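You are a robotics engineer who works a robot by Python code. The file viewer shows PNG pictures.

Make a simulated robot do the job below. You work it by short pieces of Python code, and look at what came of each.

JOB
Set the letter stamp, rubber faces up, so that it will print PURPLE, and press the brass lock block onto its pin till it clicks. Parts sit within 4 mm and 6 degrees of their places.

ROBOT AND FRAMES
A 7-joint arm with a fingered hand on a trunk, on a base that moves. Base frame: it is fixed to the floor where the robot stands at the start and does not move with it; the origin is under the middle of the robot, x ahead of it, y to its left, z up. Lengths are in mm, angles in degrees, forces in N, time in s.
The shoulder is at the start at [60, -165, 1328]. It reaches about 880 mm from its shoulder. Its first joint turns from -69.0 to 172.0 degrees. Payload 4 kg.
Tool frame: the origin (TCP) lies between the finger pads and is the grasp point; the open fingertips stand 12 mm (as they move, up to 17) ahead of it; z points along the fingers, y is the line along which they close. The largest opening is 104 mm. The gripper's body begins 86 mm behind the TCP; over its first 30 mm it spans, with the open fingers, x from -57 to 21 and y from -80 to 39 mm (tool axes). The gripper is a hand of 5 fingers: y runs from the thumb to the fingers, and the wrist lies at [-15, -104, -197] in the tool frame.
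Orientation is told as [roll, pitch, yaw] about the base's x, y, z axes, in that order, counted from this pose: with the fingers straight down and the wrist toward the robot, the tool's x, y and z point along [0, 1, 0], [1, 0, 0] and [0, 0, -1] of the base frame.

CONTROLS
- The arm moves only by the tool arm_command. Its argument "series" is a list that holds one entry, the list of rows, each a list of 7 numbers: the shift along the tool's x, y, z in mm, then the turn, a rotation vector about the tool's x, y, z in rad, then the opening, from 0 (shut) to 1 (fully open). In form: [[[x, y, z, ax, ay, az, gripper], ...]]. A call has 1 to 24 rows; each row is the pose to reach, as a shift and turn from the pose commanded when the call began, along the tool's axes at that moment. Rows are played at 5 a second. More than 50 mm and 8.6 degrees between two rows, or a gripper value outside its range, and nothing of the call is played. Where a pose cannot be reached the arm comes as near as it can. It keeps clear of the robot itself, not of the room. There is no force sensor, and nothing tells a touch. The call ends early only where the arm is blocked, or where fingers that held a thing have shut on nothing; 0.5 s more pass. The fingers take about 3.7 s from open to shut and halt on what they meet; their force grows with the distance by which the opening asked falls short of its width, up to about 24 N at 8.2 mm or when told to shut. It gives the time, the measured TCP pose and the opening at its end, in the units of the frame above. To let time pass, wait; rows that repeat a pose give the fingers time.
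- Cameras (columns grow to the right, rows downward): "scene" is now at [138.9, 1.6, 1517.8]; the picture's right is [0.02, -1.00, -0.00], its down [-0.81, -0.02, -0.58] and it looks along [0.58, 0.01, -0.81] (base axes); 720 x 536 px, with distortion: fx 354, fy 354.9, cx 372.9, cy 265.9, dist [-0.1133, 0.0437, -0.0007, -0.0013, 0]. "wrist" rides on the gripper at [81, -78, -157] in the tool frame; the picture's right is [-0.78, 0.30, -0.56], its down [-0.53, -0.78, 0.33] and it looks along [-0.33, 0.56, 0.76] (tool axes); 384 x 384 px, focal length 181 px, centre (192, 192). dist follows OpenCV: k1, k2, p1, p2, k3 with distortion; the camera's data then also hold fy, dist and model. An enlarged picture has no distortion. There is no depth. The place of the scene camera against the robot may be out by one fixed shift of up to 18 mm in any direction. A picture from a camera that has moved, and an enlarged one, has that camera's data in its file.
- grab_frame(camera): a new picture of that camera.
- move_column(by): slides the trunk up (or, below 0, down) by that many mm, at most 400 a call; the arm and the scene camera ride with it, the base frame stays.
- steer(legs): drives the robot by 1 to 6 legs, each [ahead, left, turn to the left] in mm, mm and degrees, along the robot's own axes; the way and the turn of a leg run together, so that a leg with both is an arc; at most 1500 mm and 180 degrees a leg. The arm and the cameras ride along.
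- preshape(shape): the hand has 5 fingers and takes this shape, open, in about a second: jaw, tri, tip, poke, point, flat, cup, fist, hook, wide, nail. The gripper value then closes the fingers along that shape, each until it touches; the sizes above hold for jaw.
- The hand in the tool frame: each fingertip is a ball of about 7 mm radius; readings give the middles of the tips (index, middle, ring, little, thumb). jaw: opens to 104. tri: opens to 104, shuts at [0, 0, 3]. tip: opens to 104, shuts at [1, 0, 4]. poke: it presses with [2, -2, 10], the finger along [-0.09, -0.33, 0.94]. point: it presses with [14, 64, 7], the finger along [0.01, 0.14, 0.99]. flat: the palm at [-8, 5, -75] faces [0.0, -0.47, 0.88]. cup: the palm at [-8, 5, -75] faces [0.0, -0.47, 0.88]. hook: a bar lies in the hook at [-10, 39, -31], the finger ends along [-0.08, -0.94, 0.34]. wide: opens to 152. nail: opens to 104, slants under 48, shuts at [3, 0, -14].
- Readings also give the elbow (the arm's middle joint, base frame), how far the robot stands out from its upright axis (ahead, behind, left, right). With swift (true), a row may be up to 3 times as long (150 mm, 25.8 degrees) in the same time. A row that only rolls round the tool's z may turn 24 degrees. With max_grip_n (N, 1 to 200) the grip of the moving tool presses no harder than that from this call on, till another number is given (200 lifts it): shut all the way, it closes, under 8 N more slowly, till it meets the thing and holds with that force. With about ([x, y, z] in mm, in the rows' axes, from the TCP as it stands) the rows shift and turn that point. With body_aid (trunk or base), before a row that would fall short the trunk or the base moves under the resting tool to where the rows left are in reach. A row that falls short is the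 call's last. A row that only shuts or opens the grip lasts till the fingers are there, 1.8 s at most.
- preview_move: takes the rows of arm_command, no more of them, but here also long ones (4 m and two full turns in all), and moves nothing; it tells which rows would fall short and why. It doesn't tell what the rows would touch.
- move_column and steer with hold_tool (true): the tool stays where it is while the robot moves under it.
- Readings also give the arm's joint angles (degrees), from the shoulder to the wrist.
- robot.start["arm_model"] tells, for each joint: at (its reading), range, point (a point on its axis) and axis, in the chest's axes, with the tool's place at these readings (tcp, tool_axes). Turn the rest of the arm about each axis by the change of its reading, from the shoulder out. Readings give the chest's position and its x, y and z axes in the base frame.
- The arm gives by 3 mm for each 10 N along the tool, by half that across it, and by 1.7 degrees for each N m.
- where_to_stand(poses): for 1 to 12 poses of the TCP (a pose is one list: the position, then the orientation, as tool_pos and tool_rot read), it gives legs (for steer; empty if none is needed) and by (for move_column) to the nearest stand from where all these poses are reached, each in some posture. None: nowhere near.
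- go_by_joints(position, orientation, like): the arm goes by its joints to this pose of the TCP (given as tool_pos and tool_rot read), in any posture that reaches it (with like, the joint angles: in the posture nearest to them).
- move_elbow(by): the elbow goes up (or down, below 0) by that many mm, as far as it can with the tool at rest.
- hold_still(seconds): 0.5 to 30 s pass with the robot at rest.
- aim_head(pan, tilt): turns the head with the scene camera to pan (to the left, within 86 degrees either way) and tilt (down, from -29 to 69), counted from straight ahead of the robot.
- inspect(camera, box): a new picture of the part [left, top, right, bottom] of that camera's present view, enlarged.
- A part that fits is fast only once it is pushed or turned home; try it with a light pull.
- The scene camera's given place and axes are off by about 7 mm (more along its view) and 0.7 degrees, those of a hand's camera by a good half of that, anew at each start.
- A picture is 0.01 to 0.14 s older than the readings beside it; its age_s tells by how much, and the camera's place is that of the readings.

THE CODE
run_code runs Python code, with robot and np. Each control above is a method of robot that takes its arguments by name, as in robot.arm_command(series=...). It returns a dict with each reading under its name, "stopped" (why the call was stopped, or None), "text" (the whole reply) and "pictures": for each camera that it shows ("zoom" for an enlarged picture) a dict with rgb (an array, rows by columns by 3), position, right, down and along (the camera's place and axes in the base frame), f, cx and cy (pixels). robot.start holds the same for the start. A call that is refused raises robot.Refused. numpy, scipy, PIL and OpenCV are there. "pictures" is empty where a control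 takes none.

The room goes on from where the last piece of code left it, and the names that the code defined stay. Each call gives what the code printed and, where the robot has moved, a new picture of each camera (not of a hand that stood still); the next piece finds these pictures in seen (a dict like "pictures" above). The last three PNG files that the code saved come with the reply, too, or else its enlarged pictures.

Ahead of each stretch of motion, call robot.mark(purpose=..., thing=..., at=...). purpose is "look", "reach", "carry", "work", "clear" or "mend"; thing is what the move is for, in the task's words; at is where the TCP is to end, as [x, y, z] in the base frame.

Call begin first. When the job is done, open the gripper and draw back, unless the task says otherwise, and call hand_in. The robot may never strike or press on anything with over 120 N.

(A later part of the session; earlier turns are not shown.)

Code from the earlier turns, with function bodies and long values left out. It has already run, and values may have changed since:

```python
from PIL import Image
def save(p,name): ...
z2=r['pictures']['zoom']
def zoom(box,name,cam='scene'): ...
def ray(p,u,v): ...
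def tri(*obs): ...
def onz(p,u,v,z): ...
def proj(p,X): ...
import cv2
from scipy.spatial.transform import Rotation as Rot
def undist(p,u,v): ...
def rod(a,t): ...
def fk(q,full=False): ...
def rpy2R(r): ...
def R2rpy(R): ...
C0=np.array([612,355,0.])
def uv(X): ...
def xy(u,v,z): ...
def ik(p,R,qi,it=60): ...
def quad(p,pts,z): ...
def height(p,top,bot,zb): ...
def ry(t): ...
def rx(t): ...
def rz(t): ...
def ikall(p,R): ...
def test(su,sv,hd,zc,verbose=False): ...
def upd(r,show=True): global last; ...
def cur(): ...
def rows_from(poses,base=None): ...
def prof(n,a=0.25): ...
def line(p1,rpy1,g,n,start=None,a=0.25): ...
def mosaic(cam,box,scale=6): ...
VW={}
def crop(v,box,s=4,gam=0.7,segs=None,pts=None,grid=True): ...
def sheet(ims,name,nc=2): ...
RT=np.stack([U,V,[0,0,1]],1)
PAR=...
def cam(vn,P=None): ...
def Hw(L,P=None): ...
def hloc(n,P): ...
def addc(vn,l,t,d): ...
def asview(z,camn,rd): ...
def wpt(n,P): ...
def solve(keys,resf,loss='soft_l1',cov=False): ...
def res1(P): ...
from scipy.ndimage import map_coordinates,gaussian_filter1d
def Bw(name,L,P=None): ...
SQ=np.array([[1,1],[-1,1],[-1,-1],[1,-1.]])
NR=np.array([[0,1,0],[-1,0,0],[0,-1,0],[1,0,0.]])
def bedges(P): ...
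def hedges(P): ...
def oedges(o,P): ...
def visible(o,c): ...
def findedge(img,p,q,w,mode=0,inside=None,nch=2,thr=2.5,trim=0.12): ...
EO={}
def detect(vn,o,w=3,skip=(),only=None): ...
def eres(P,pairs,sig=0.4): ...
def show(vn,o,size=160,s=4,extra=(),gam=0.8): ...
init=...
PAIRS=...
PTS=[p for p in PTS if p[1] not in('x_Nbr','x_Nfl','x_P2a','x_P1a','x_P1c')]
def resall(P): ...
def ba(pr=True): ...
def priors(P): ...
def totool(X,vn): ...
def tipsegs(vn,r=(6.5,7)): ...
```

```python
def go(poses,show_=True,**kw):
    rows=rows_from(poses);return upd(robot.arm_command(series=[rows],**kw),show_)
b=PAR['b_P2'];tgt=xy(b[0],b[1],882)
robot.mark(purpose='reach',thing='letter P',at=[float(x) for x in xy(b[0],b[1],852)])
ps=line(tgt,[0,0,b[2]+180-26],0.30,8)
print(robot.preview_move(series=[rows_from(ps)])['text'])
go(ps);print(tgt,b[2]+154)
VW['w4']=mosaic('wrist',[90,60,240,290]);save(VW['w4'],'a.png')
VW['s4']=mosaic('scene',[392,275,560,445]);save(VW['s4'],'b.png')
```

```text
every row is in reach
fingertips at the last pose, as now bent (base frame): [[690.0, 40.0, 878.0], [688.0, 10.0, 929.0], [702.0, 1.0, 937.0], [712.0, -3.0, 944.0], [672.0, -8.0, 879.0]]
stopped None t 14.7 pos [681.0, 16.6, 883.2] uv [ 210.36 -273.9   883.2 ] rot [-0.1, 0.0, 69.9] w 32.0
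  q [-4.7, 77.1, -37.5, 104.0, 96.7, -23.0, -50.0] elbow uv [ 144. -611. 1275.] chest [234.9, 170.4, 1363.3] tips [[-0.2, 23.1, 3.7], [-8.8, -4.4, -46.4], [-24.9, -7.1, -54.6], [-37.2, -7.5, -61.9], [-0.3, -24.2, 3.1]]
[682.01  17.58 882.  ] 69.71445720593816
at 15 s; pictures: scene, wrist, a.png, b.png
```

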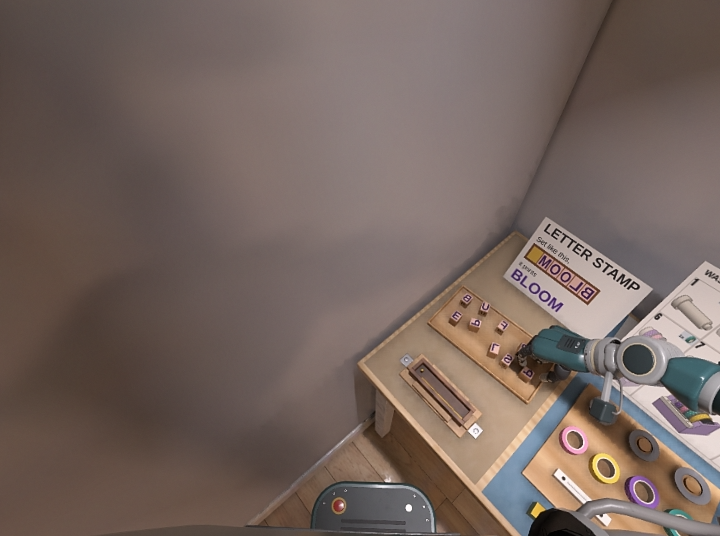

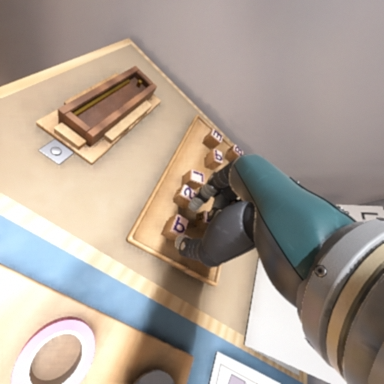

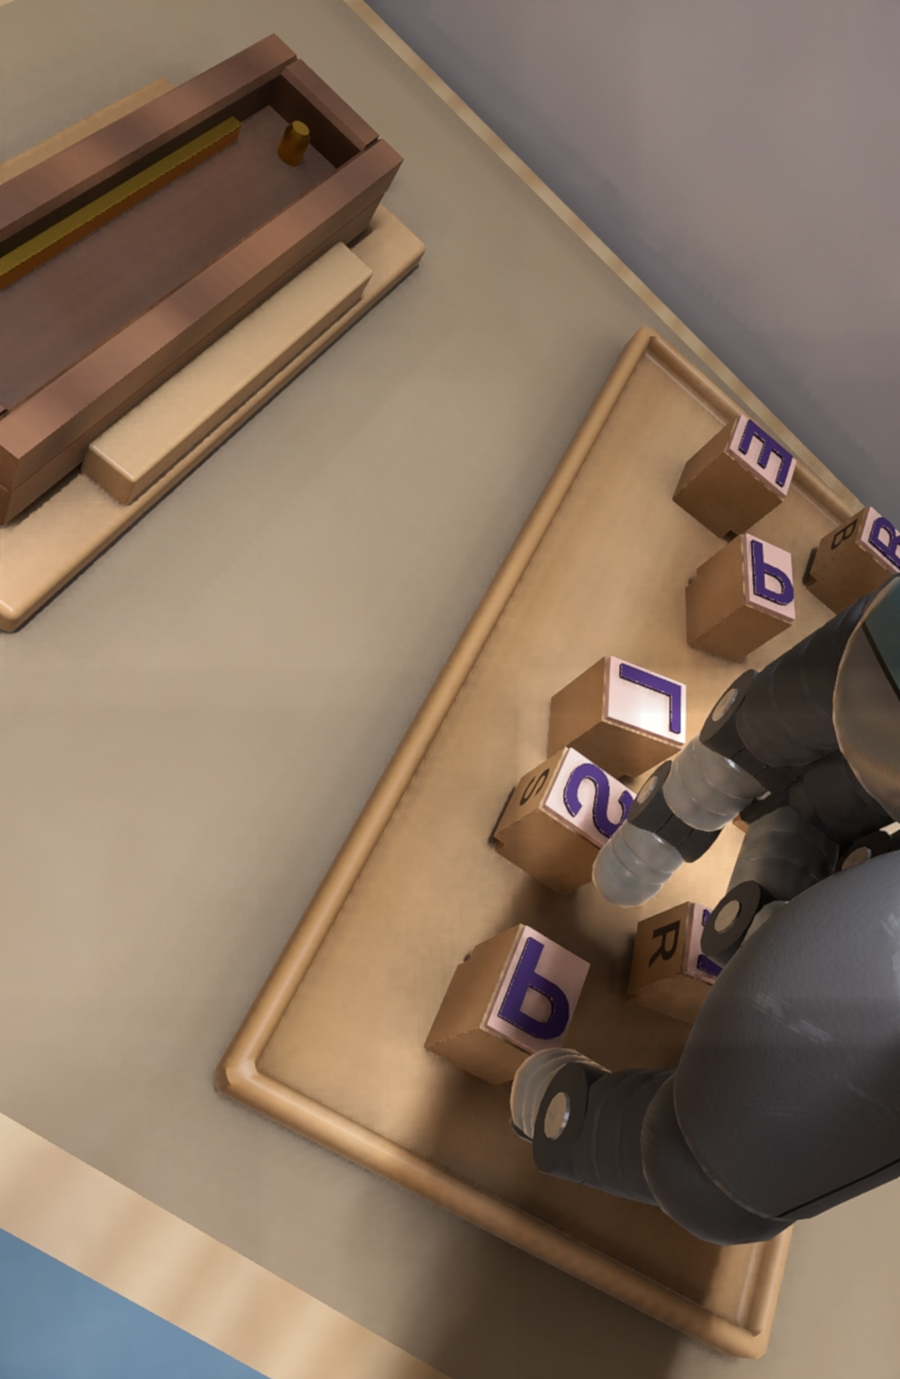

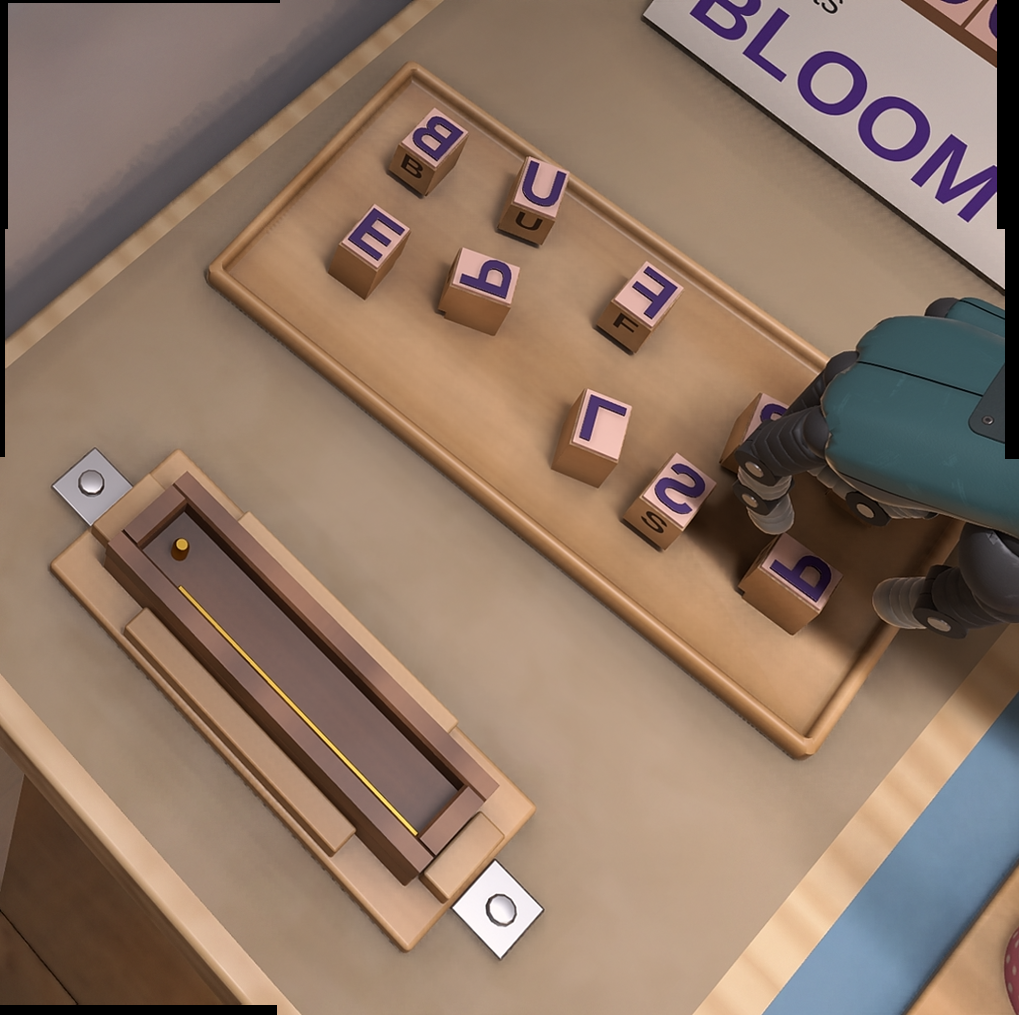

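```python
VW['w4']=mosaic('wrist',[36,60,240,260])
for v in ('w0a','w1','w2','w3','w4'):
    t,R=VW[v]['tool'];cam(v);print(v,(VW[v]['position']-t)@R,np.degrees(Rot.from_matrix(R.T@VW[v]['R']).as_rotvec()))
def register(vn,objs,ws=(8,4,2.5),sp=(1.5,1.5,1.5,.3,.3,.3)):
    PAR.setdefault('v_'+vn,np.zeros(6))
    for w in ws:
        for o in objs: detect(vn,o,w)
        s,sd=solve(['v_'+vn],lambda P:np.concatenate(eres(P,[(vn,o) for o in objs])+[P['v_'+vn]/sp]),loss='cauchy' if w<5 else 'soft_l1')
    print(vn,PAR['v_'+vn],'med',np.median(np.abs(s.fun)).round(2),'n',len(s.fun),'out',(np.abs(s.fun)>2.5).sum())
register('w4',['P2','L','P1','E']);register('w4',['P2','L','P1','E','H'],(4,2.5))
register('s4',['B','U','E','P1','F','L','S','P2','H'],(4,2))
PAIRS+=[('w4',o) for o in ['P2','L','P1','E','H']]+[('s4',o) for o in ['B','U','E','P1','F','L','S','P2','H']]
def addfree(k,d):
    PAR['x_'+k]=tri(*[(cam(v),*p) for v,p in d.items()])[0]
    for v,p in d.items(): PTS.append((v,'x_'+k,np.array(p,float)))
addfree('d1',dict(w1=(443,358.5),s1=(525,444.5)));addfree('t1',dict(w1=(340.5,709),s1=(726,498.5)))
addfree('d4',dict(w4=(648+324,788),s4=(746,503)));addfree('t4',dict(w4=(557+324,1116),s4=(938,621)))
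ba()
for n,v in [('d1','w1'),('t1','w1'),('d4','w4'),('t4','w4')]: print(n,totool(PAR['x_'+n],v))
X,e=tri((cam('w4'),626+324,873),(cam('s4'),773,513));print('index',totool(X,'w4'),uv(X),e)
sheet([show('w4','P2',220,3),show('w4','H',660,1),show('s4','P2',160,4),show('w4','E',220,3)],'a.png')
```

```text
w0a [  81.04  -77.66 -157.1 ] [-38.69  38.48 143.61]
w1 [  81.26  -78.73 -156.38] [-38.73  38.71 143.45]
w2 [  81.24  -77.18 -155.35] [-38.6   38.32 143.66]
w3 [  82.    -79.35 -156.21] [-38.45  38.41 143.76]
w4 [  81.15  -77.5  -155.44] [-38.68  38.45 143.62]
w4 [-1.53 -2.51 -0.1   0.27  0.01  0.08] med 0.43 n 84 out 2
w4 [-1.96 -2.13 -0.    0.16 -0.08  0.06] med 0.5 n 126 out 2
s4 [-0.39 -0.18 -0.19  0.1  -0.01  0.03] med 0.29 n 189 out 7
scene [-6.14 11.84 -7.42  0.04  0.03 -0.34] +- [0.63 0.63 1.08 0.05 0.07 0.08]
wrist [-0.13  1.73 -6.82 -0.19  0.06  0.39] +- [0.47 0.58 0.83 0.05 0.04 0.07]
H [  54.73 -174.89   -0.26  853.88] +- [0.35 0.32 0.09 0.9 ]
hd [20.34 72.09 12.34 64.13  1.14  1.9  10.8 ] +- [0.03 0.1  0.03 0.1  0.03 0.17 0.07]
pin [ 0.01 54.86 -2.02] +- [0.1  0.16 0.23]
bd [11.91  9.01 26.04 11.36  8.38  1.5 ] +- [0.03 0.02 0.06 0.02 0.02 0.01]
tray [827.13] +- [0.93]
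x_rf [  42.94 -282.26  824.74] +- [0.49 0.33 1.13]
x_rb [  65.27 -282.32  824.66] +- [0.53 0.34 1.17]
x_lf [ 43.5  -67.75 823.98] +- [0.55 0.46 1.18]
x_lb [ 66.55 -67.53 823.58] +- [0.61 0.48 1.23]
v_s1 [-0.09 -1.88 -0.01 -0.05  0.01  0.01] +- [0.34 0.77 0.35 0.05 0.04 0.04]
v_s2 [-0.16  0.16  0.14  0.01  0.    0.01] +- [0.3  0.36 0.3  0.04 0.04 0.04]
v_s3 [-0.13  0.43  0.1   0.06  0.01  0.02] +- [0.32 0.45 0.3  0.05 0.04 0.04]
v_w1 [ 0.43  0.37 -0.02  0.03  0.01 -0.04] +- [0.32 0.28 0.25 0.04 0.04 0.03]
v_w3 [ 0.69 -0.09  0.31  0.13 -0.12  0.06] +- [0.38 0.3  0.26 0.04 0.06 0.03]
b_B [251.71 -72.22   4.31] +- [0.53 0.61 0.2 ]
b_U [ 265.91 -115.12   22.61] +- [0.56 0.6  0.2 ]
b_F [ 259.41 -171.56    4.21] +- [0.57 0.56 0.23]
b_R [ 249.14 -235.24   16.3 ] +- [0.6  0.53 0.28]
b_N [ 267.13 -270.92    4.3 ] +- [0.65 0.54 0.21]
b_E [199.82 -85.54 186.51] +- [0.47 0.54 0.19]
b_P1 [ 218.55 -125.19  -64.26] +- [0.5  0.53 0.2 ]
b_L [ 203.08 -191.93  203.69] +- [0.51 0.48 0.19]
b_S [ 203.69 -225.9     4.4 ] +- [0.53 0.47 0.22]
b_P2 [ 211.5  -272.09  -84.07] +- [0.57 0.47 0.19]
v_s0 [ 0.35 -0.23 -0.16 -0.1   0.02 -0.08] +- [0.4  0.42 0.37 0.05 0.04 0.04]
v_w2 [-0.04 -0.07  0.48  0.06 -0.04  0.01] +- [0.31 0.29 0.4  0.05 0.06 0.04]
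v_w4 [-1.19 -1.56  0.13  0.12 -0.07  0.06] +- [0.44 0.36 0.25 0.04 0.04 0.03]
v_s4 [-0.22  0.18 -0.07  0.07 -0.    0.03] +- [0.33 0.37 0.3  0.05 0.04 0.04]
x_d1 [  57.39 -286.73  976.77] +- [0.84 0.54 1.27]
x_t1 [  63.99 -356.49  983.49] +- [1.55 0.47 2.47]
x_d4 [ 197.71 -243.66  891.93] +- [0.8  0.51 1.1 ]
x_t4 [ 205.14 -308.9   898.68] +- [0.8  0.44 1.17]
rms 0.9038598731802652 med 0.3324155555317654 10
d1 [  8.69  34.68 -10.6 ]
t1 [  8.94 -35.41 -17.19]
d4 [ 9.46 31.39 -8.75]
t4 [  8.77 -34.28 -15.49]
index [ 1.09 21.32  4.11] [ 207.1  -252.81  879.09] [0.28, 0.28]
at 15 s; pictures: a.png
```

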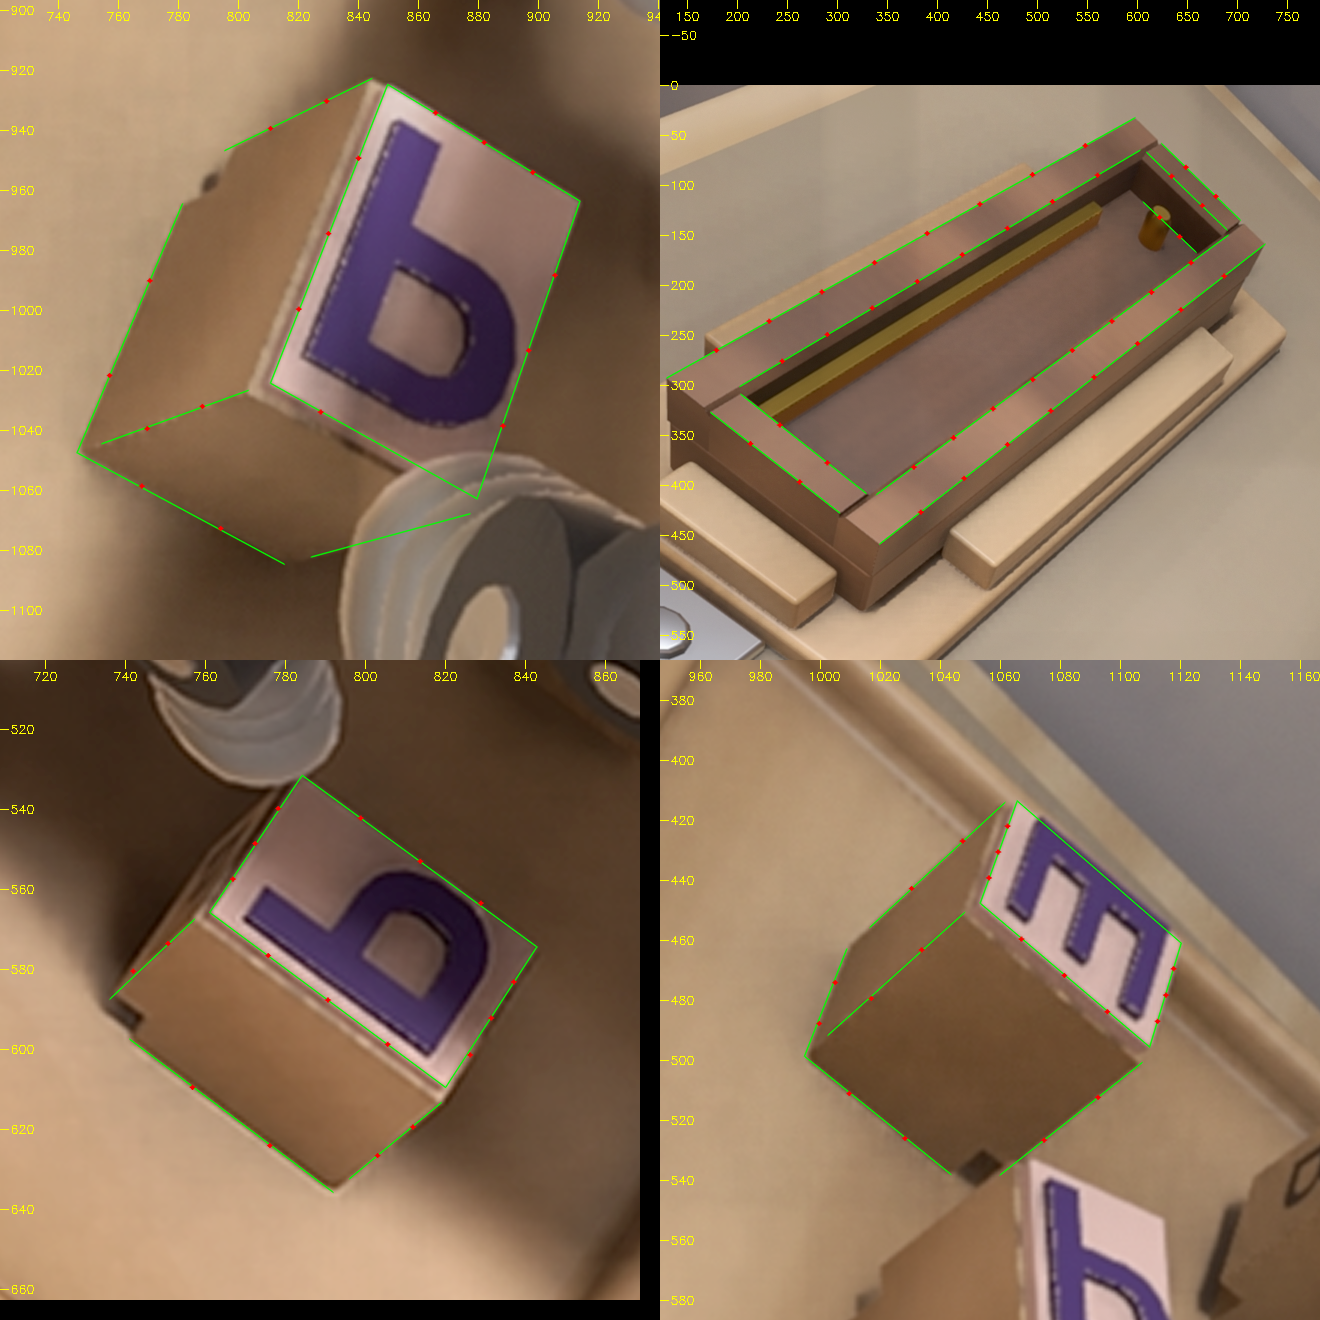

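```python
PM0=np.array([81.2,-78.0,-156.6]);RM0=Rot.from_rotvec(np.radians([-38.63,38.47,143.62])).as_matrix()
def toolv(vn,P=None):
    P=P or PAR;c=cam(vn,P);Rc=np.stack([c['right'],c['down'],c['along']],1);d=P['wrist']+P['mount']
    Rm=RM0@Rot.from_rotvec(np.radians(d[3:])).as_matrix();pm=PM0+RM0@d[:3]
    R=Rc@Rm.T;return c['position']-R@pm,R
PAR['mount']=np.zeros(6)
WV=['w1','w2','w3','w4']
TIPO=[('w1',0,(422,443),1.5),('w3',0,(584,293),1.5),('w4',0,(626+324,873),1.5),('s1',0,(562.5,458),1.5),('s1',4,(707,504),4),('s3',0,(507,588),1.5),('s3',4,(664,699),4),('s2',0,(669,705),1.5),('s4',0,(773,513.5),1.5)]
def priors(P):
    r=[P['scene']/[10,10,12,.7,.7,.7],P['wrist']/[3,3,4,.4,.4,.4],P['mount']/[.4,.4,.4,.1,.1,.1],[(P['bd'][5]-1.5)/.01]]
    for k in P:
        if k.startswith('v_'): r.append(P[k]/([.9,.9,.7,.12,.12,.12] if k[2]=='w' else [.6,.6,.4,.07,.07,.07]))
    for v in WV:
        t,R=toolv(v,P);t0,R0_=VW[v]['tool'];r+=[(t-t0)/1.2,np.degrees(Rot.from_matrix(R@R0_.T).as_rotvec())/.2]
    return r
def res1(P):
    C={v:cam(v,P) for v in {p[0] for p in PTS+TIPO}};r=[]
    for v,n,p in PTS: r.append((proj(C[v],wpt(n,P))-p)/(1.0 if n.startswith('x_') or v=='w0a' else 0.5))
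    for v,i,p,sg in TIPO:
        t,R=toolv('w'+v[1:],P);r.append((proj(C[v],t+R@VW[v]['tips'][i])-p)/sg)
    return np.concatenate(r+priors(P))
ba()
def tuv(vn):
    t,R=toolv(vn);r=R2rpy(R);return np.r_[uv(t),r[0],r[1],r[2]+26]
for v in WV: print(v,tuv(v),toolv(v)[0]-VW[v]['tool'][0])
def totool(X,vn): t,R=toolv(vn);return (X-t)@R
for n,v in [('d1','w1'),('t1','w1'),('d4','w4'),('t4','w4')]: print(n,totool(PAR['x_'+n],v))
for v,i,p,sg in TIPO:
    t,R=toolv('w'+v[1:]);print(v,i,proj(cam(v),t+R@VW[v]['tips'][i])-p)
print('block in tool',totool(Bw('P2',[0,0,20.5]),'w4'))
```

```text
scene [-6.08 11.82 -6.29  0.03  0.   -0.39] +- [0.73 0.75 1.15 0.05 0.07 0.09]
wrist [-0.08  1.49 -6.08 -0.17  0.03  0.35] +- [0.48 0.52 0.69 0.05 0.05 0.08]
H [  54.68 -174.55   -0.2   853.74] +- [0.45 0.43 0.1  0.63]
hd [20.32 72.01 12.33 64.05  1.14  1.9  10.79] +- [0.04 0.12 0.03 0.11 0.03 0.17 0.07]
pin [ 0.01 54.8  -2.03] +- [0.1  0.17 0.23]
bd [11.9   9.   26.01 11.35  8.37  1.5 ] +- [0.03 0.02 0.07 0.02 0.02 0.01]
tray [827.01] +- [0.67]
x_rf [  43.   -281.82  824.66] +- [0.53 0.45 0.93]
x_rb [  65.3  -281.85  824.57] +- [0.57 0.47 0.97]
x_lf [ 43.34 -67.57 823.94] +- [0.64 0.56 0.99]
x_lb [ 66.36 -67.33 823.53] +- [0.69 0.58 1.05]
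v_s1 [ 0.08 -2.08  0.02 -0.02  0.01  0.01] +- [0.45 0.81 0.35 0.05 0.04 0.04]
v_s2 [-0.32  0.28  0.1   0.   -0.    0.01] +- [0.4  0.48 0.31 0.04 0.04 0.03]
v_s3 [-0.35  0.53  0.11  0.04  0.01  0.02] +- [0.44 0.55 0.31 0.05 0.04 0.03]
v_w1 [ 0.64  0.34  0.12  0.01  0.03 -0.04] +- [0.44 0.43 0.33 0.05 0.05 0.03]
v_w3 [ 0.73 -0.31  0.33  0.14 -0.12  0.07] +- [0.48 0.47 0.32 0.05 0.06 0.03]
b_B [251.32 -71.83   4.37] +- [0.71 0.72 0.2 ]
b_U [ 265.55 -114.66   22.68] +- [0.72 0.71 0.21]
b_F [ 259.12 -171.04    4.27] +- [0.71 0.67 0.24]
b_R [ 248.93 -234.65   16.35] +- [0.7  0.65 0.28]
b_N [ 266.93 -270.28    4.35] +- [0.75 0.67 0.21]
b_E [199.51 -85.18 186.57] +- [0.63 0.64 0.19]
b_P1 [ 218.26 -124.76  -64.2 ] +- [0.65 0.64 0.2 ]
b_L [ 202.87 -191.43  203.74] +- [0.63 0.59 0.2 ]
b_S [ 203.53 -225.36    4.45] +- [0.63 0.59 0.22]
b_P2 [ 211.37 -271.5   -84.01] +- [0.66 0.6  0.19]
v_s0 [ 0.66 -0.42 -0.13 -0.08  0.02 -0.06] +- [0.55 0.61 0.37 0.05 0.04 0.04]
v_w2 [ 0.05 -0.35  0.76  0.06 -0.03  0.02] +- [0.49 0.47 0.5  0.07 0.08 0.05]
v_w4 [-1.22 -1.56  0.23  0.13 -0.07  0.07] +- [0.56 0.53 0.33 0.04 0.04 0.03]
v_s4 [-0.45  0.22 -0.09  0.06 -0.    0.02] +- [0.45 0.49 0.31 0.05 0.04 0.04]
x_d1 [  57.34 -286.43  976.81] +- [0.86 0.62 1.11]
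x_t1 [  64.03 -355.97  983.46] +- [1.58 0.58 2.42]
x_d4 [ 197.57 -243.1   891.72] +- [0.85 0.65 0.9 ]
x_t4 [ 205.06 -308.27  898.45] +- [0.84 0.6  0.98]
mount [ 0.15  0.28  0.1   0.01  0.04 -0.  ] +- [0.35 0.38 0.35 0.07 0.07 0.07]
rms 0.8786664532499529 med 0.32412418305125357 5
w1 [  69.38 -319.92  966.42    0.19   -0.06   95.68] [0.21 0.44 0.22]
w2 [  68.27 -320.87  966.46    0.23   -0.02   95.9 ] [-0.1   0.48 -0.54]
w3 [  84.9  -233.8   966.59    0.29   -0.05  100.52] [-0.88 -0.95 -0.01]
w4 [ 209.6  -274.86  882.56   -0.13   -0.11   95.95] [-1.1  -0.53 -0.64]
d1 [  8.7   34.53 -10.32]
t1 [  8.94 -35.32 -17.05]
d4 [ 8.65 32.85 -9.11]
t4 [  7.94 -32.73 -15.97]
w1 0 [-0.39  0.16]
w3 0 [-0.39  0.16]
w4 0 [3.88 0.18]
s1 0 [1.85 1.46]
s1 4 [3.26 1.97]
s3 0 [-0.24  0.08]
s3 4 [ 5.64 -0.58]
s2 0 [-1.34 -0.34]
s4 0 [-0.6  -1.46]
block in tool [-2.03  3.09 35.06]
at 15 s; pictures: none, as the robot has not moved
```

```python
def Ruv(yaw,rr=0,rp=0): return rpy2R([rr,rp,yaw-26])
def gov(vn,poses,**kw):
    rows=rows_from(poses,toolv(vn));return upd(robot.arm_command(series=[rows],**kw))
def grasp_poses(vn,name,yaw,g,hg=20.5,off=(0,0)):
    t,R=toolv(vn);R1=Ruv(yaw);p1=Bw(name,[0,0,hg])-R1@np.array([-0.2-off[0],-off[1],3.4])
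    ps=[]
    for sl,sz in [(0.5,.1),(1,.33),(1,.62),(1,.87),(1,1)]:
        p=t+(p1-t)*[sl,sl,sz];ps.append((p,R1,g))
    return ps
ps=grasp_poses('w4','P2',PAR['b_P2'][2]+180,0.30)
ps+=[ps[-1],(ps[-1][0],ps[-1][1],0.0)]
robot.mark(purpose='reach',thing='letter P',at=[float(x) for x in ps[-1][0]])
r=gov('w4',ps,max_grip_n=10);print(r['text'],uv(ps[-1][0]))
VW['w5']=mosaic('wrist',[150,105,260,270]);save(VW['w5'],'a.png')
VW['s5']=mosaic('scene',[440,305,560,395]);save(VW['s5'],'b.png')
```

```text
stopped None t 17.2 pos [683.3, 18.9, 850.2] uv [ 211.42 -270.83  850.2 ] rot [-0.2, 0.0, 69.9] w 20.3
  q [-3.6, 71.4, -38.3, 98.8, 95.5, -24.3, -53.4] elbow uv [ 138. -609. 1244.] chest [234.9, 170.5, 1363.3] tips [[0.2, 16.7, 4.2], [-9.2, -4.4, -51.8], [-24.9, -6.3, -59.9], [-36.5, -8.1, -65.3], [-0.3, -16.8, 2.7]]
t: 17.2
tool_pos: [683.3, 18.9, 850.2]
tool_rot: [-0.2, 0.0, 69.9]
grip_width: 20.3
shape: tip
fingertips: [[0.2, 16.7, 4.2], [-9.2, -4.4, -51.8], [-24.9, -6.3, -59.9], [-36.5, -8.1, -65.3], [-0.3, -16.8, 2.7]]
joint angles: [-3.6, 71.4, -38.3, 98.8, 95.5, -24.3, -53.4]
elbow: [469.4, -252.7, 1243.5]
joints allow a turn about the tool's z of: [0.0, -160.0]
trunk travel left (down, up): [-859.0, 51.0]
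robot x, y, heading: [230.2, 176.6, 20.9]
stands out: [428.0, 240.0, 240.0, 559.0]
chest position: [234.9, 170.5, 1363.3]
chest axes: [[0.9333, 0.3592, -0.001], [-0.3592, 0.9333, 0.0038], [0.0023, -0.0032, 1.0]]
head pan, tilt: [1.2, 54.5] [ 211.17 -271.52  850.91]
at 17 s; pictures: scene, wrist, a.png, b.png
```

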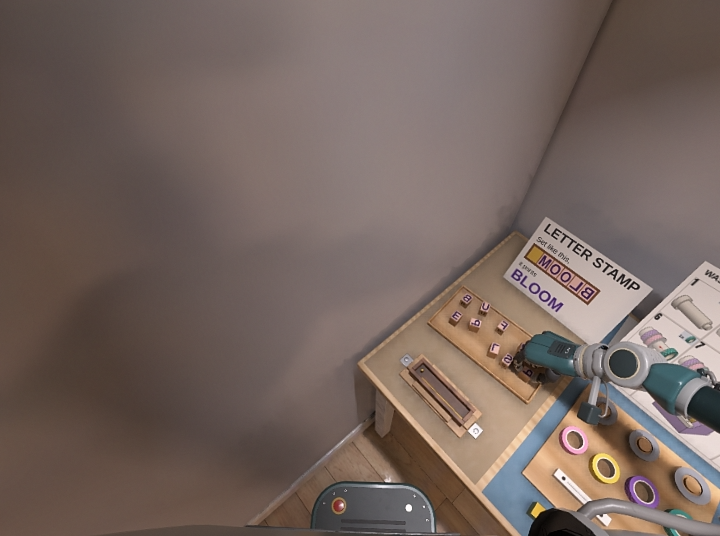

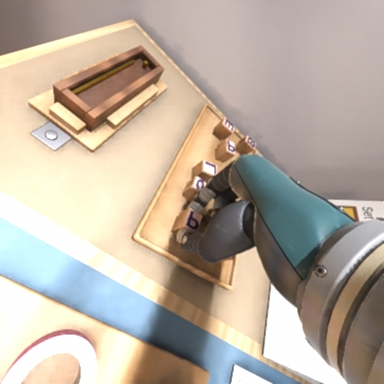

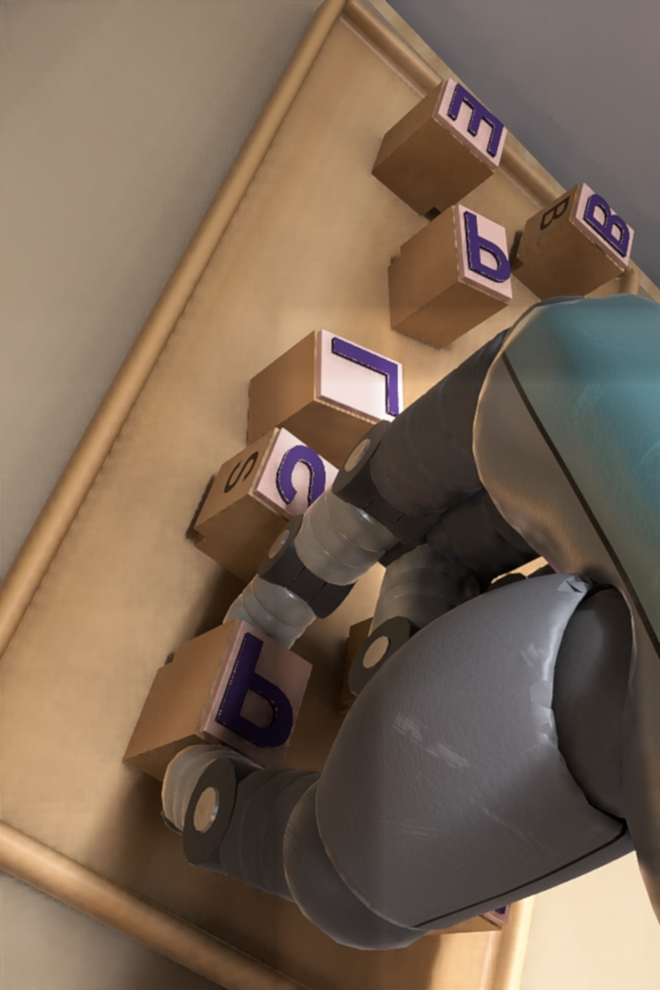

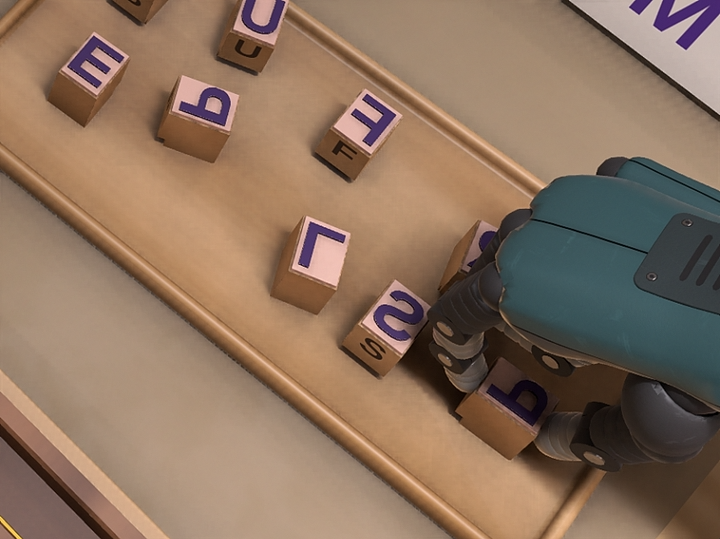

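```python
def fingermask(vn,wv):
    t,R=toolv(wv);c=cam(vn);tp=VW[wv]['tips'];m=np.zeros(VW[vn]['rgb'].shape[:2],np.uint8)
    chains=[([tp[0],tp[0]+[0,9,-14],tp[0]+[2,17,-37],[8,22,-80]],[6.8,9.5,11,13]),([tp[4],tp[4]+[0,-10,-20],tp[4]+[0,-17,-50]],[8.3,11,13])]
    for pts,rs in chains:
        for i in range(len(pts)-1):
            for a in np.linspace(0,1,12):
                L=np.array(pts[i])*(1-a)+np.array(pts[i+1])*a
                if VW[vn]['cam']=='wrist' and pts is chains[0][0] and L[2]>tp[0][2]-14: continue
                X=t+R@L;rr=(rs[i]*(1-a)+rs[i+1]*a)*c['f']/((X-c['position'])@c['along'])
                cv2.circle(m,tuple(int(x) for x in proj(c,X)),int(rr*1.05),1,-1)
    VW[vn]['mask']=m
def fitheld(name,views,ws=(8,4,2.5),sp=(3,3,4,1.0,4,4),skip={}):
    b0=PAR['b_'+name].copy()
    for w in ws:
        for v in views: detect(v,name,w if VW[v]['cam']=='wrist' else max(2,w*.6),skip=skip.get(v,()))
        s,sd=solve(['b_'+name],lambda P:np.concatenate(eres(P,[(v,name) for v in views])+[(P['b_'+name]-b0)/sp]),loss='cauchy' if w<5 else 'soft_l1')
    print(name,'u v yaw z rx ry',PAR['b_'+name],'+-',sd['b_'+name],'med',np.median(np.abs(s.fun)).round(2),'n',len(s.fun),'out',(np.abs(s.fun)>2.5).sum())
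def bpose(name): O=Bw(name,[0,0,0]);return O,(Bw(name,np.eye(3))-O).T
def setb(name,O,R):
    e=Rot.from_matrix(RT.T@R).as_euler('zyx',degrees=True);p=uv(O);PAR['b_'+name]=np.array([p[0],p[1],e[0],p[2],e[2],e[1]])
def inhand(name,vn):
    t,R=toolv(vn);O,Rb=bpose(name);g=(R.T@(O-t),R.T@Rb)
    print('in hand: bottom',g[0],'grip pt',g[0]+g[1]@[0,0,20.5],'up',g[1][:,2]*57.3,'x',g[1][:,0]*57.3);return g
register('w5',['L','P1','E']);register('s5',['L','P1','E','F'],(4,2))
for v in('w5','s5'): fingermask(v,'w5')
setb('hP2',*bpose('P2'));print(PAR['b_hP2'])
fitheld('hP2',['w5','s5']);G=inhand('hP2','w5');print(tuv('w5'))
sheet([show('w5','hP2',220,3),show('s5','hP2',160,4)],'a.png')
```

```text
w5 [ 0.1  -1.92 -0.3   0.19 -0.03  0.05] med 0.34 n 65 out 3
s5 [-0.27  0.72  0.44  0.05  0.03 -0.02] med 0.33 n 76 out 1
[ 211.37 -271.5   -84.01  827.01   -0.      0.  ]
hP2 u v yaw z rx ry [ 211.3  -270.88  -84.28  827.52   -0.73   -0.  ] +- [0.07 0.19 0.24 0.14 0.44 0.15] med 0.33 n 33 out 1
in hand: bottom [ 0.04 -0.12 22.71] grip pt [-0.04  0.21  2.21] up [ -0.21   0.91 -57.29] x [  0.26 -57.29  -0.91]
[ 211.27 -270.84  850.24   -0.13   -0.18   95.99]
at 17 s; pictures: a.png
```

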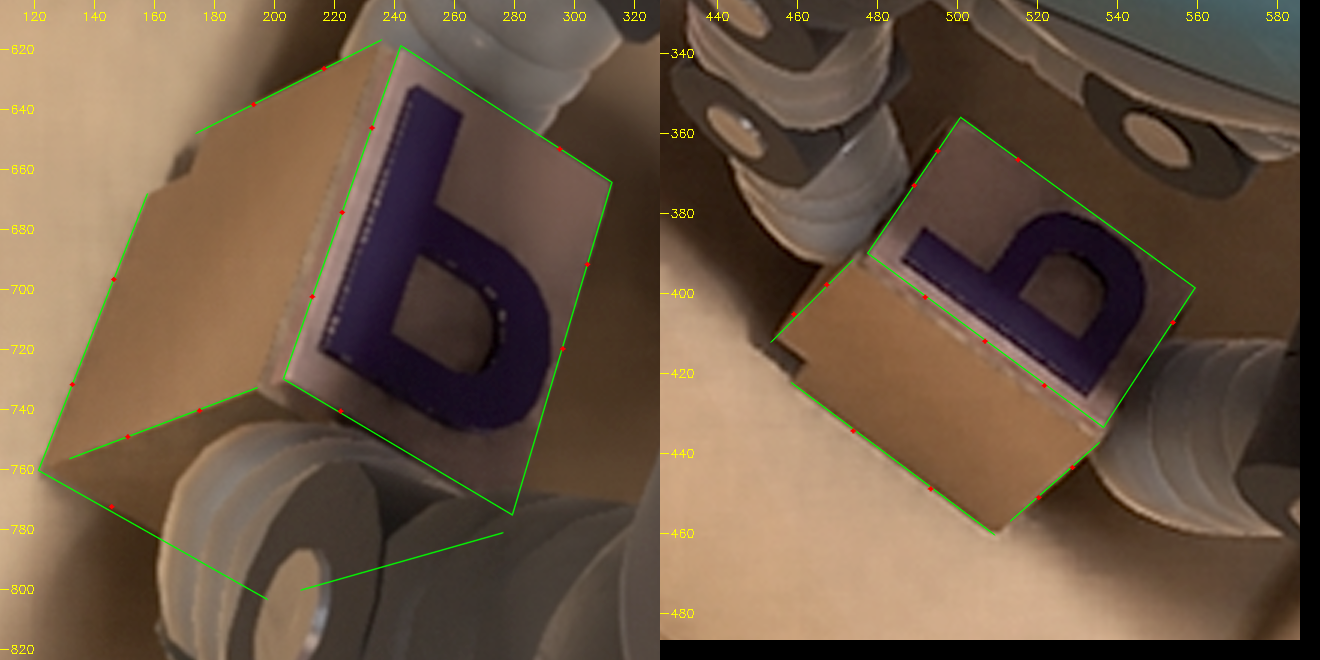

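```python
def arc(start,p1,yaw1,g,zc,rp1=(0,0),up=(0.25,0.7),down=(0.6,),g0=None,n=None,a=0.2):
    t,R=start;r0=R2rpy(R);y0=r0[2]+26
    if y0<-90: y0+=360
    r0=np.array([r0[0],r0[1],y0]);r1=np.array([rp1[0],rp1[1],yaw1]);p1=np.array(p1,float)
    if n is None: n=int(np.ceil(max(abs(yaw1-y0)/8.3,np.linalg.norm((p1-t)[:2])/38,3)/(1-a)))
    ps=[(np.r_[t[:2],t[2]+(zc-t[2])*k],R,g if g0 is None else g0) for k in up]
    for s in prof(n,a):
        r=r0+(r1-r0)*s;ps.append((np.r_[t[:2]+(p1-t)[:2]*s,zc],Ruv(r[2],r[0],r[1]),g))
    if len(down):
        ps[-1]=(np.r_[p1[:2],zc+(p1[2]-zc)*0.2],ps[-1][1],g)
        ps+=[(np.r_[p1[:2],zc+(p1[2]-zc)*k],ps[-1][1],g) for k in (*down,1)]
    return ps
def play(start,ps,preview=True,**kw):
    base=start
    for i in range(0,len(ps),24):
        ch=ps[i:i+24];rows=rows_from(ch,base)
        if preview:
            tx=robot.preview_move(series=[rows])['text']
            if not tx.startswith('every row'): print('NOT PLAYED',i,tx);return None
        r=upd(robot.arm_command(series=[rows],**kw));base=ch[-1][:2]
        ex=[l for l in r['text'].split('\n') if l.split(':')[0] not in('t','tool_pos','tool_rot','grip_width','shape','fingertips','joint angles','elbow','trunk travel left (down, up)','robot x, y, heading','stands out','chest position','chest axes','head pan, tilt')]
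        print('  ',ex)
        if r['stopped'] or np.linalg.norm(np.array(r['tool_pos'])-base[0])>8: print('OFF',base[0]);return None
    return r
def tool_for(G,L,dyaw=0):
    O=Hw(L);Rb=RT@rz(np.radians(PAR['H'][2]+dyaw));R=Rb@G[1].T;return O-R@G[0],R
def yawof(R):
    r=R2rpy(R);y=r[2]+26;return (y+360 if y<-90 else y),r[:2]
p1,R1=tool_for(G,[0,-52.7,4]);y1,rp=yawof(R1);print(uv(p1),y1,rp)
ps=arc(toolv('w5'),p1,y1,0.0,890,rp,down=());ps[-2]=(ps[-2][0]-[0,0,3],*ps[-2][1:]);ps[-1]=(p1,R1,0.0)
robot.mark(purpose='carry',thing='letter P',at=[float(x) for x in tool_for(G,[0,-55,-10.8])[0]])
print(len(ps))
if play(toolv('w5'),ps):
    VW['w6']=mosaic('wrist',[120,150,250,280]);save(VW['w6'],'a.png')
    VW['s6']=mosaic('scene',[385,345,505,435]);save(VW['s6'],'b.png')
```

```text
[  54.73 -227.3   880.45] 180.06265086164206 [-0.21 -0.91]
15
stopped None t 20.7 pos [563.6, 128.1, 880.6] uv [  55.96 -225.15  880.6 ] rot [0.1, -1.4, 153.6] w 20.4
  q [17.9, 53.3, -50.6, 105.4, 86.8, -79.8, -98.2] elbow uv [ 143. -518. 1164.] chest [234.8, 172.1, 1364.3] tips [[0.2, 16.7, 4.2], [-8.0, -3.3, -58.9], [-24.7, -5.2, -65.2], [-36.9, -5.1, -70.8], [-0.3, -16.8, 2.7]]
   ["joints allow a turn about the tool's z of: [180.0, -160.0]"]
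at 21 s; pictures: scene, wrist, a.png, b.png
```

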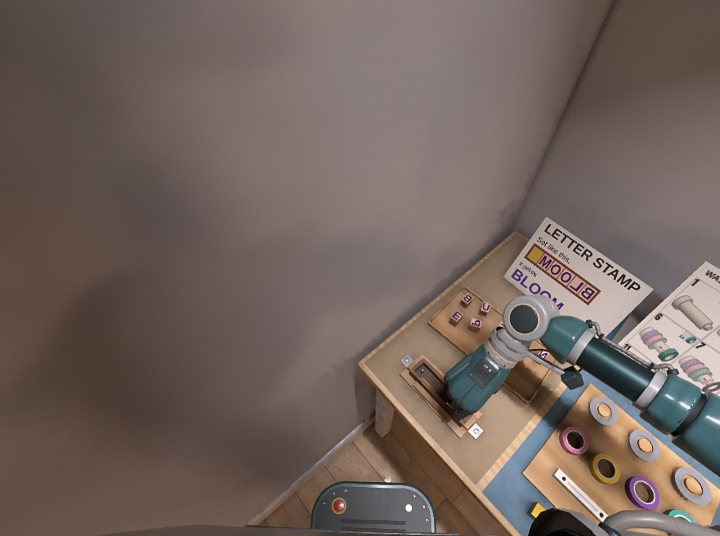

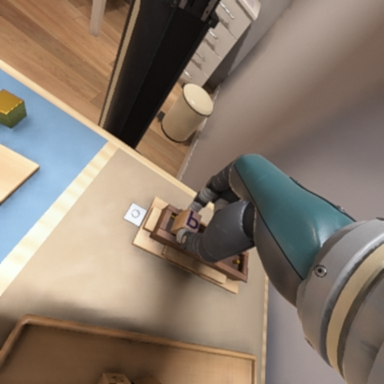

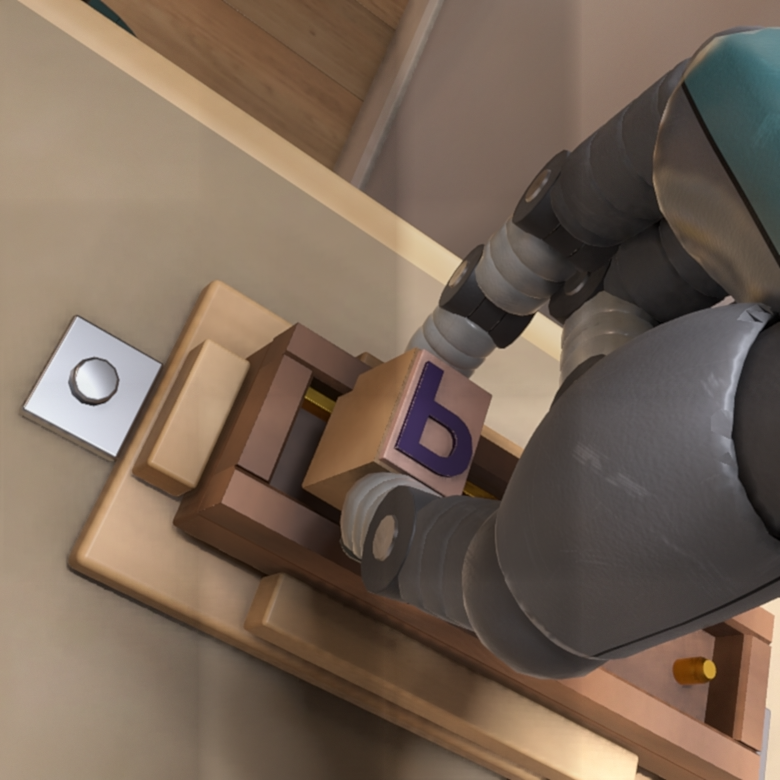

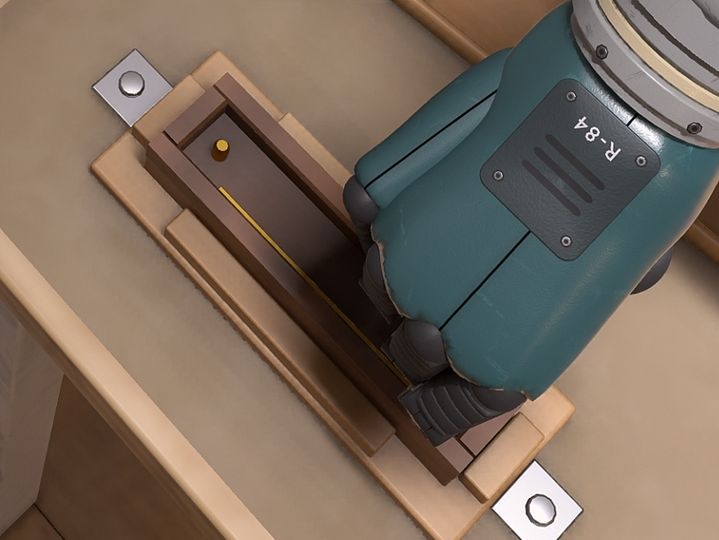

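```python
HP=np.array([(336,525),(348,478),(385,466),(445,488),(495,492),(518,440),(556,375),(556,310),(535,348),(500,354),(470,384),(403,347),(433,298),(468,238),(508,213),(553,146),(690,50),(720,22),(780,20),(1500,300),(1500,1300),(1000,900),(800,595),(600,666),(560,686),(500,671),(463,634),(362,595)],float)
HPn=(HP-[VW['w6']['cx'],VW['w6']['cy']])/VW['w6']['f']
BOX=np.array([[a,b,z] for a in(-12,12) for b in(-9,9) for z in(0,28.5)])
def wmask(vn,blocks=(),grow=5):
    v=VW[vn];m=np.zeros(v['rgb'].shape[:2],np.uint8)
    if v['cam']=='wrist': cv2.fillPoly(m,[(HPn*v['f']+[v['cx'],v['cy']]).astype(np.int32)],1)
    for b in blocks: cv2.fillConvexPoly(m,cv2.convexHull(proj(cam(vn),Bw(b,BOX)).astype(np.int32)),1)
    v['mask']=cv2.dilate(m,np.ones((2*grow+1,2*grow+1),np.uint8))
def detectH(vn,w):
    c=cam(vn);E3=oedges('H',PAR);E=proj(c,E3);ids=[];pts=[];mk=VW[vn].get('mask')
    for i in [0,1,3,4,6,7,9,10]:
        for m in findedge(VW[vn]['rgb'],E[i,0],E[i,1],w,nch=20 if i<6 else 3,thr=2,trim=0.02 if i<6 else .1):
            if mk is not None and mk[int(m[1]),int(m[0])]: continue
            ids.append(i);pts.append(m)
    EO[vn,'H']=(np.array(ids,int),np.array(pts).reshape(-1,2))
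_detect=detect
def detect(vn,o,w=3,skip=(),only=None):
    return detectH(vn,w) if o=='H' else _detect(vn,o,w,skip,only)
def puthand(name,vn,G): t,R=toolv(vn);setb(name,t+R@G[0],R@G[1])
def coarse(vn,objs,rng=16):
    # image-shift search on gradient strength along the model edges, turned into a camera shift
    PAR['v_'+vn]=np.zeros(6);c=cam(vn);im=cv2.GaussianBlur(VW[vn]['rgb'].astype(np.float32),(0,0),1.2)
    gx=cv2.Sobel(im,-1,1,0)/8;gy=cv2.Sobel(im,-1,0,1)/8;P=[];N=[];D=[];mk=VW[vn].get('mask')
    for o in objs:
        E3=oedges(o,PAR);E=proj(c,E3)
        for i in ([0,1,3,4,6,7,9,10] if o=='H' else visible(o,c)):
            t=E[i,1]-E[i,0];L=np.linalg.norm(t)
            for a in np.linspace(.05,.95,int(min(L/3,50))+2):
                p=E[i,0]+a*t
                if not(rng<p[0]<im.shape[1]-rng-1 and rng<p[1]<im.shape[0]-rng-1): continue
                if mk is not None and mk[int(p[1]),int(p[0])]: continue
                P.append(p);N.append([-t[1]/L,t[0]/L]);D.append((E3[i,0]+a*(E3[i,1]-E3[i,0])-c['position'])@c['along'])
    P=np.round(P).astype(int);N=np.array(N);best=(-1,0,0)
    for dx in range(-rng,rng+1):
        for dy in range(-rng,rng+1):
            g=gx[P[:,1]+dy,P[:,0]+dx]*N[:,:1]+gy[P[:,1]+dy,P[:,0]+dx]*N[:,1:]
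            best=max(best,(np.sqrt(np.linalg.norm(g,axis=1)).mean(),dx,dy))
    PAR['v_'+vn][:3]=-(c['right']*best[1]+c['down']*best[2])*np.mean(D)/c['f']
def inH(name):
    O,Rb=bpose(name);Rh=RT@rz(np.radians(PAR['H'][2]));L=Rh.T@(O-Hw([0,0,0]));M=Rh.T@Rb
    print(name,'in holder: bottom a,b,z',L,'yaw',np.degrees(np.arctan2(M[1,0],M[0,0])).round(2),'lean a,b',M[:2,2]*57.3);return L
PAR['v_w6']=np.zeros(6);puthand('hP2','w6',G);wmask('w6',['hP2']);coarse('w6',['H']);register('w6',['H'],(4,2.5,2),sp=(1.2,1.2,.8,.15,.15,.15))
puthand('hP2','w6',G);fingermask('w6','w6');fitheld('hP2',['w6'],sp=(1,1,1,.5,3,3));G6=inhand('hP2','w6');inH('hP2');print(tuv('w6'))
Image.fromarray(show('w6','H',700,2,['hP2'])).save('a.png')
```

```text
w6 [1.42 1.83 0.   0.04 0.04 0.1 ] med 0.27 n 39 out 0
hP2 u v yaw z rx ry [  55.55 -225.69   -1.57  858.56   -0.61   -0.24] +- [0.27 0.17 0.27 0.36 0.17 0.36] med 0.33 n 21 out 2
in hand: bottom [ 0.22 -0.12 22.86] grip pt [0.04 0.41 2.37] up [ -0.51   1.5  -57.28] x [  1.27 -57.27  -1.51]
hP2 in holder: bottom a,b,z [  1.05 -51.13   4.82] yaw -1.37 lean a,b [-0.24  0.61]
[  55.93 -225.43  881.42    0.09   -1.26  179.7 ]
at 21 s; pictures: a.png
```

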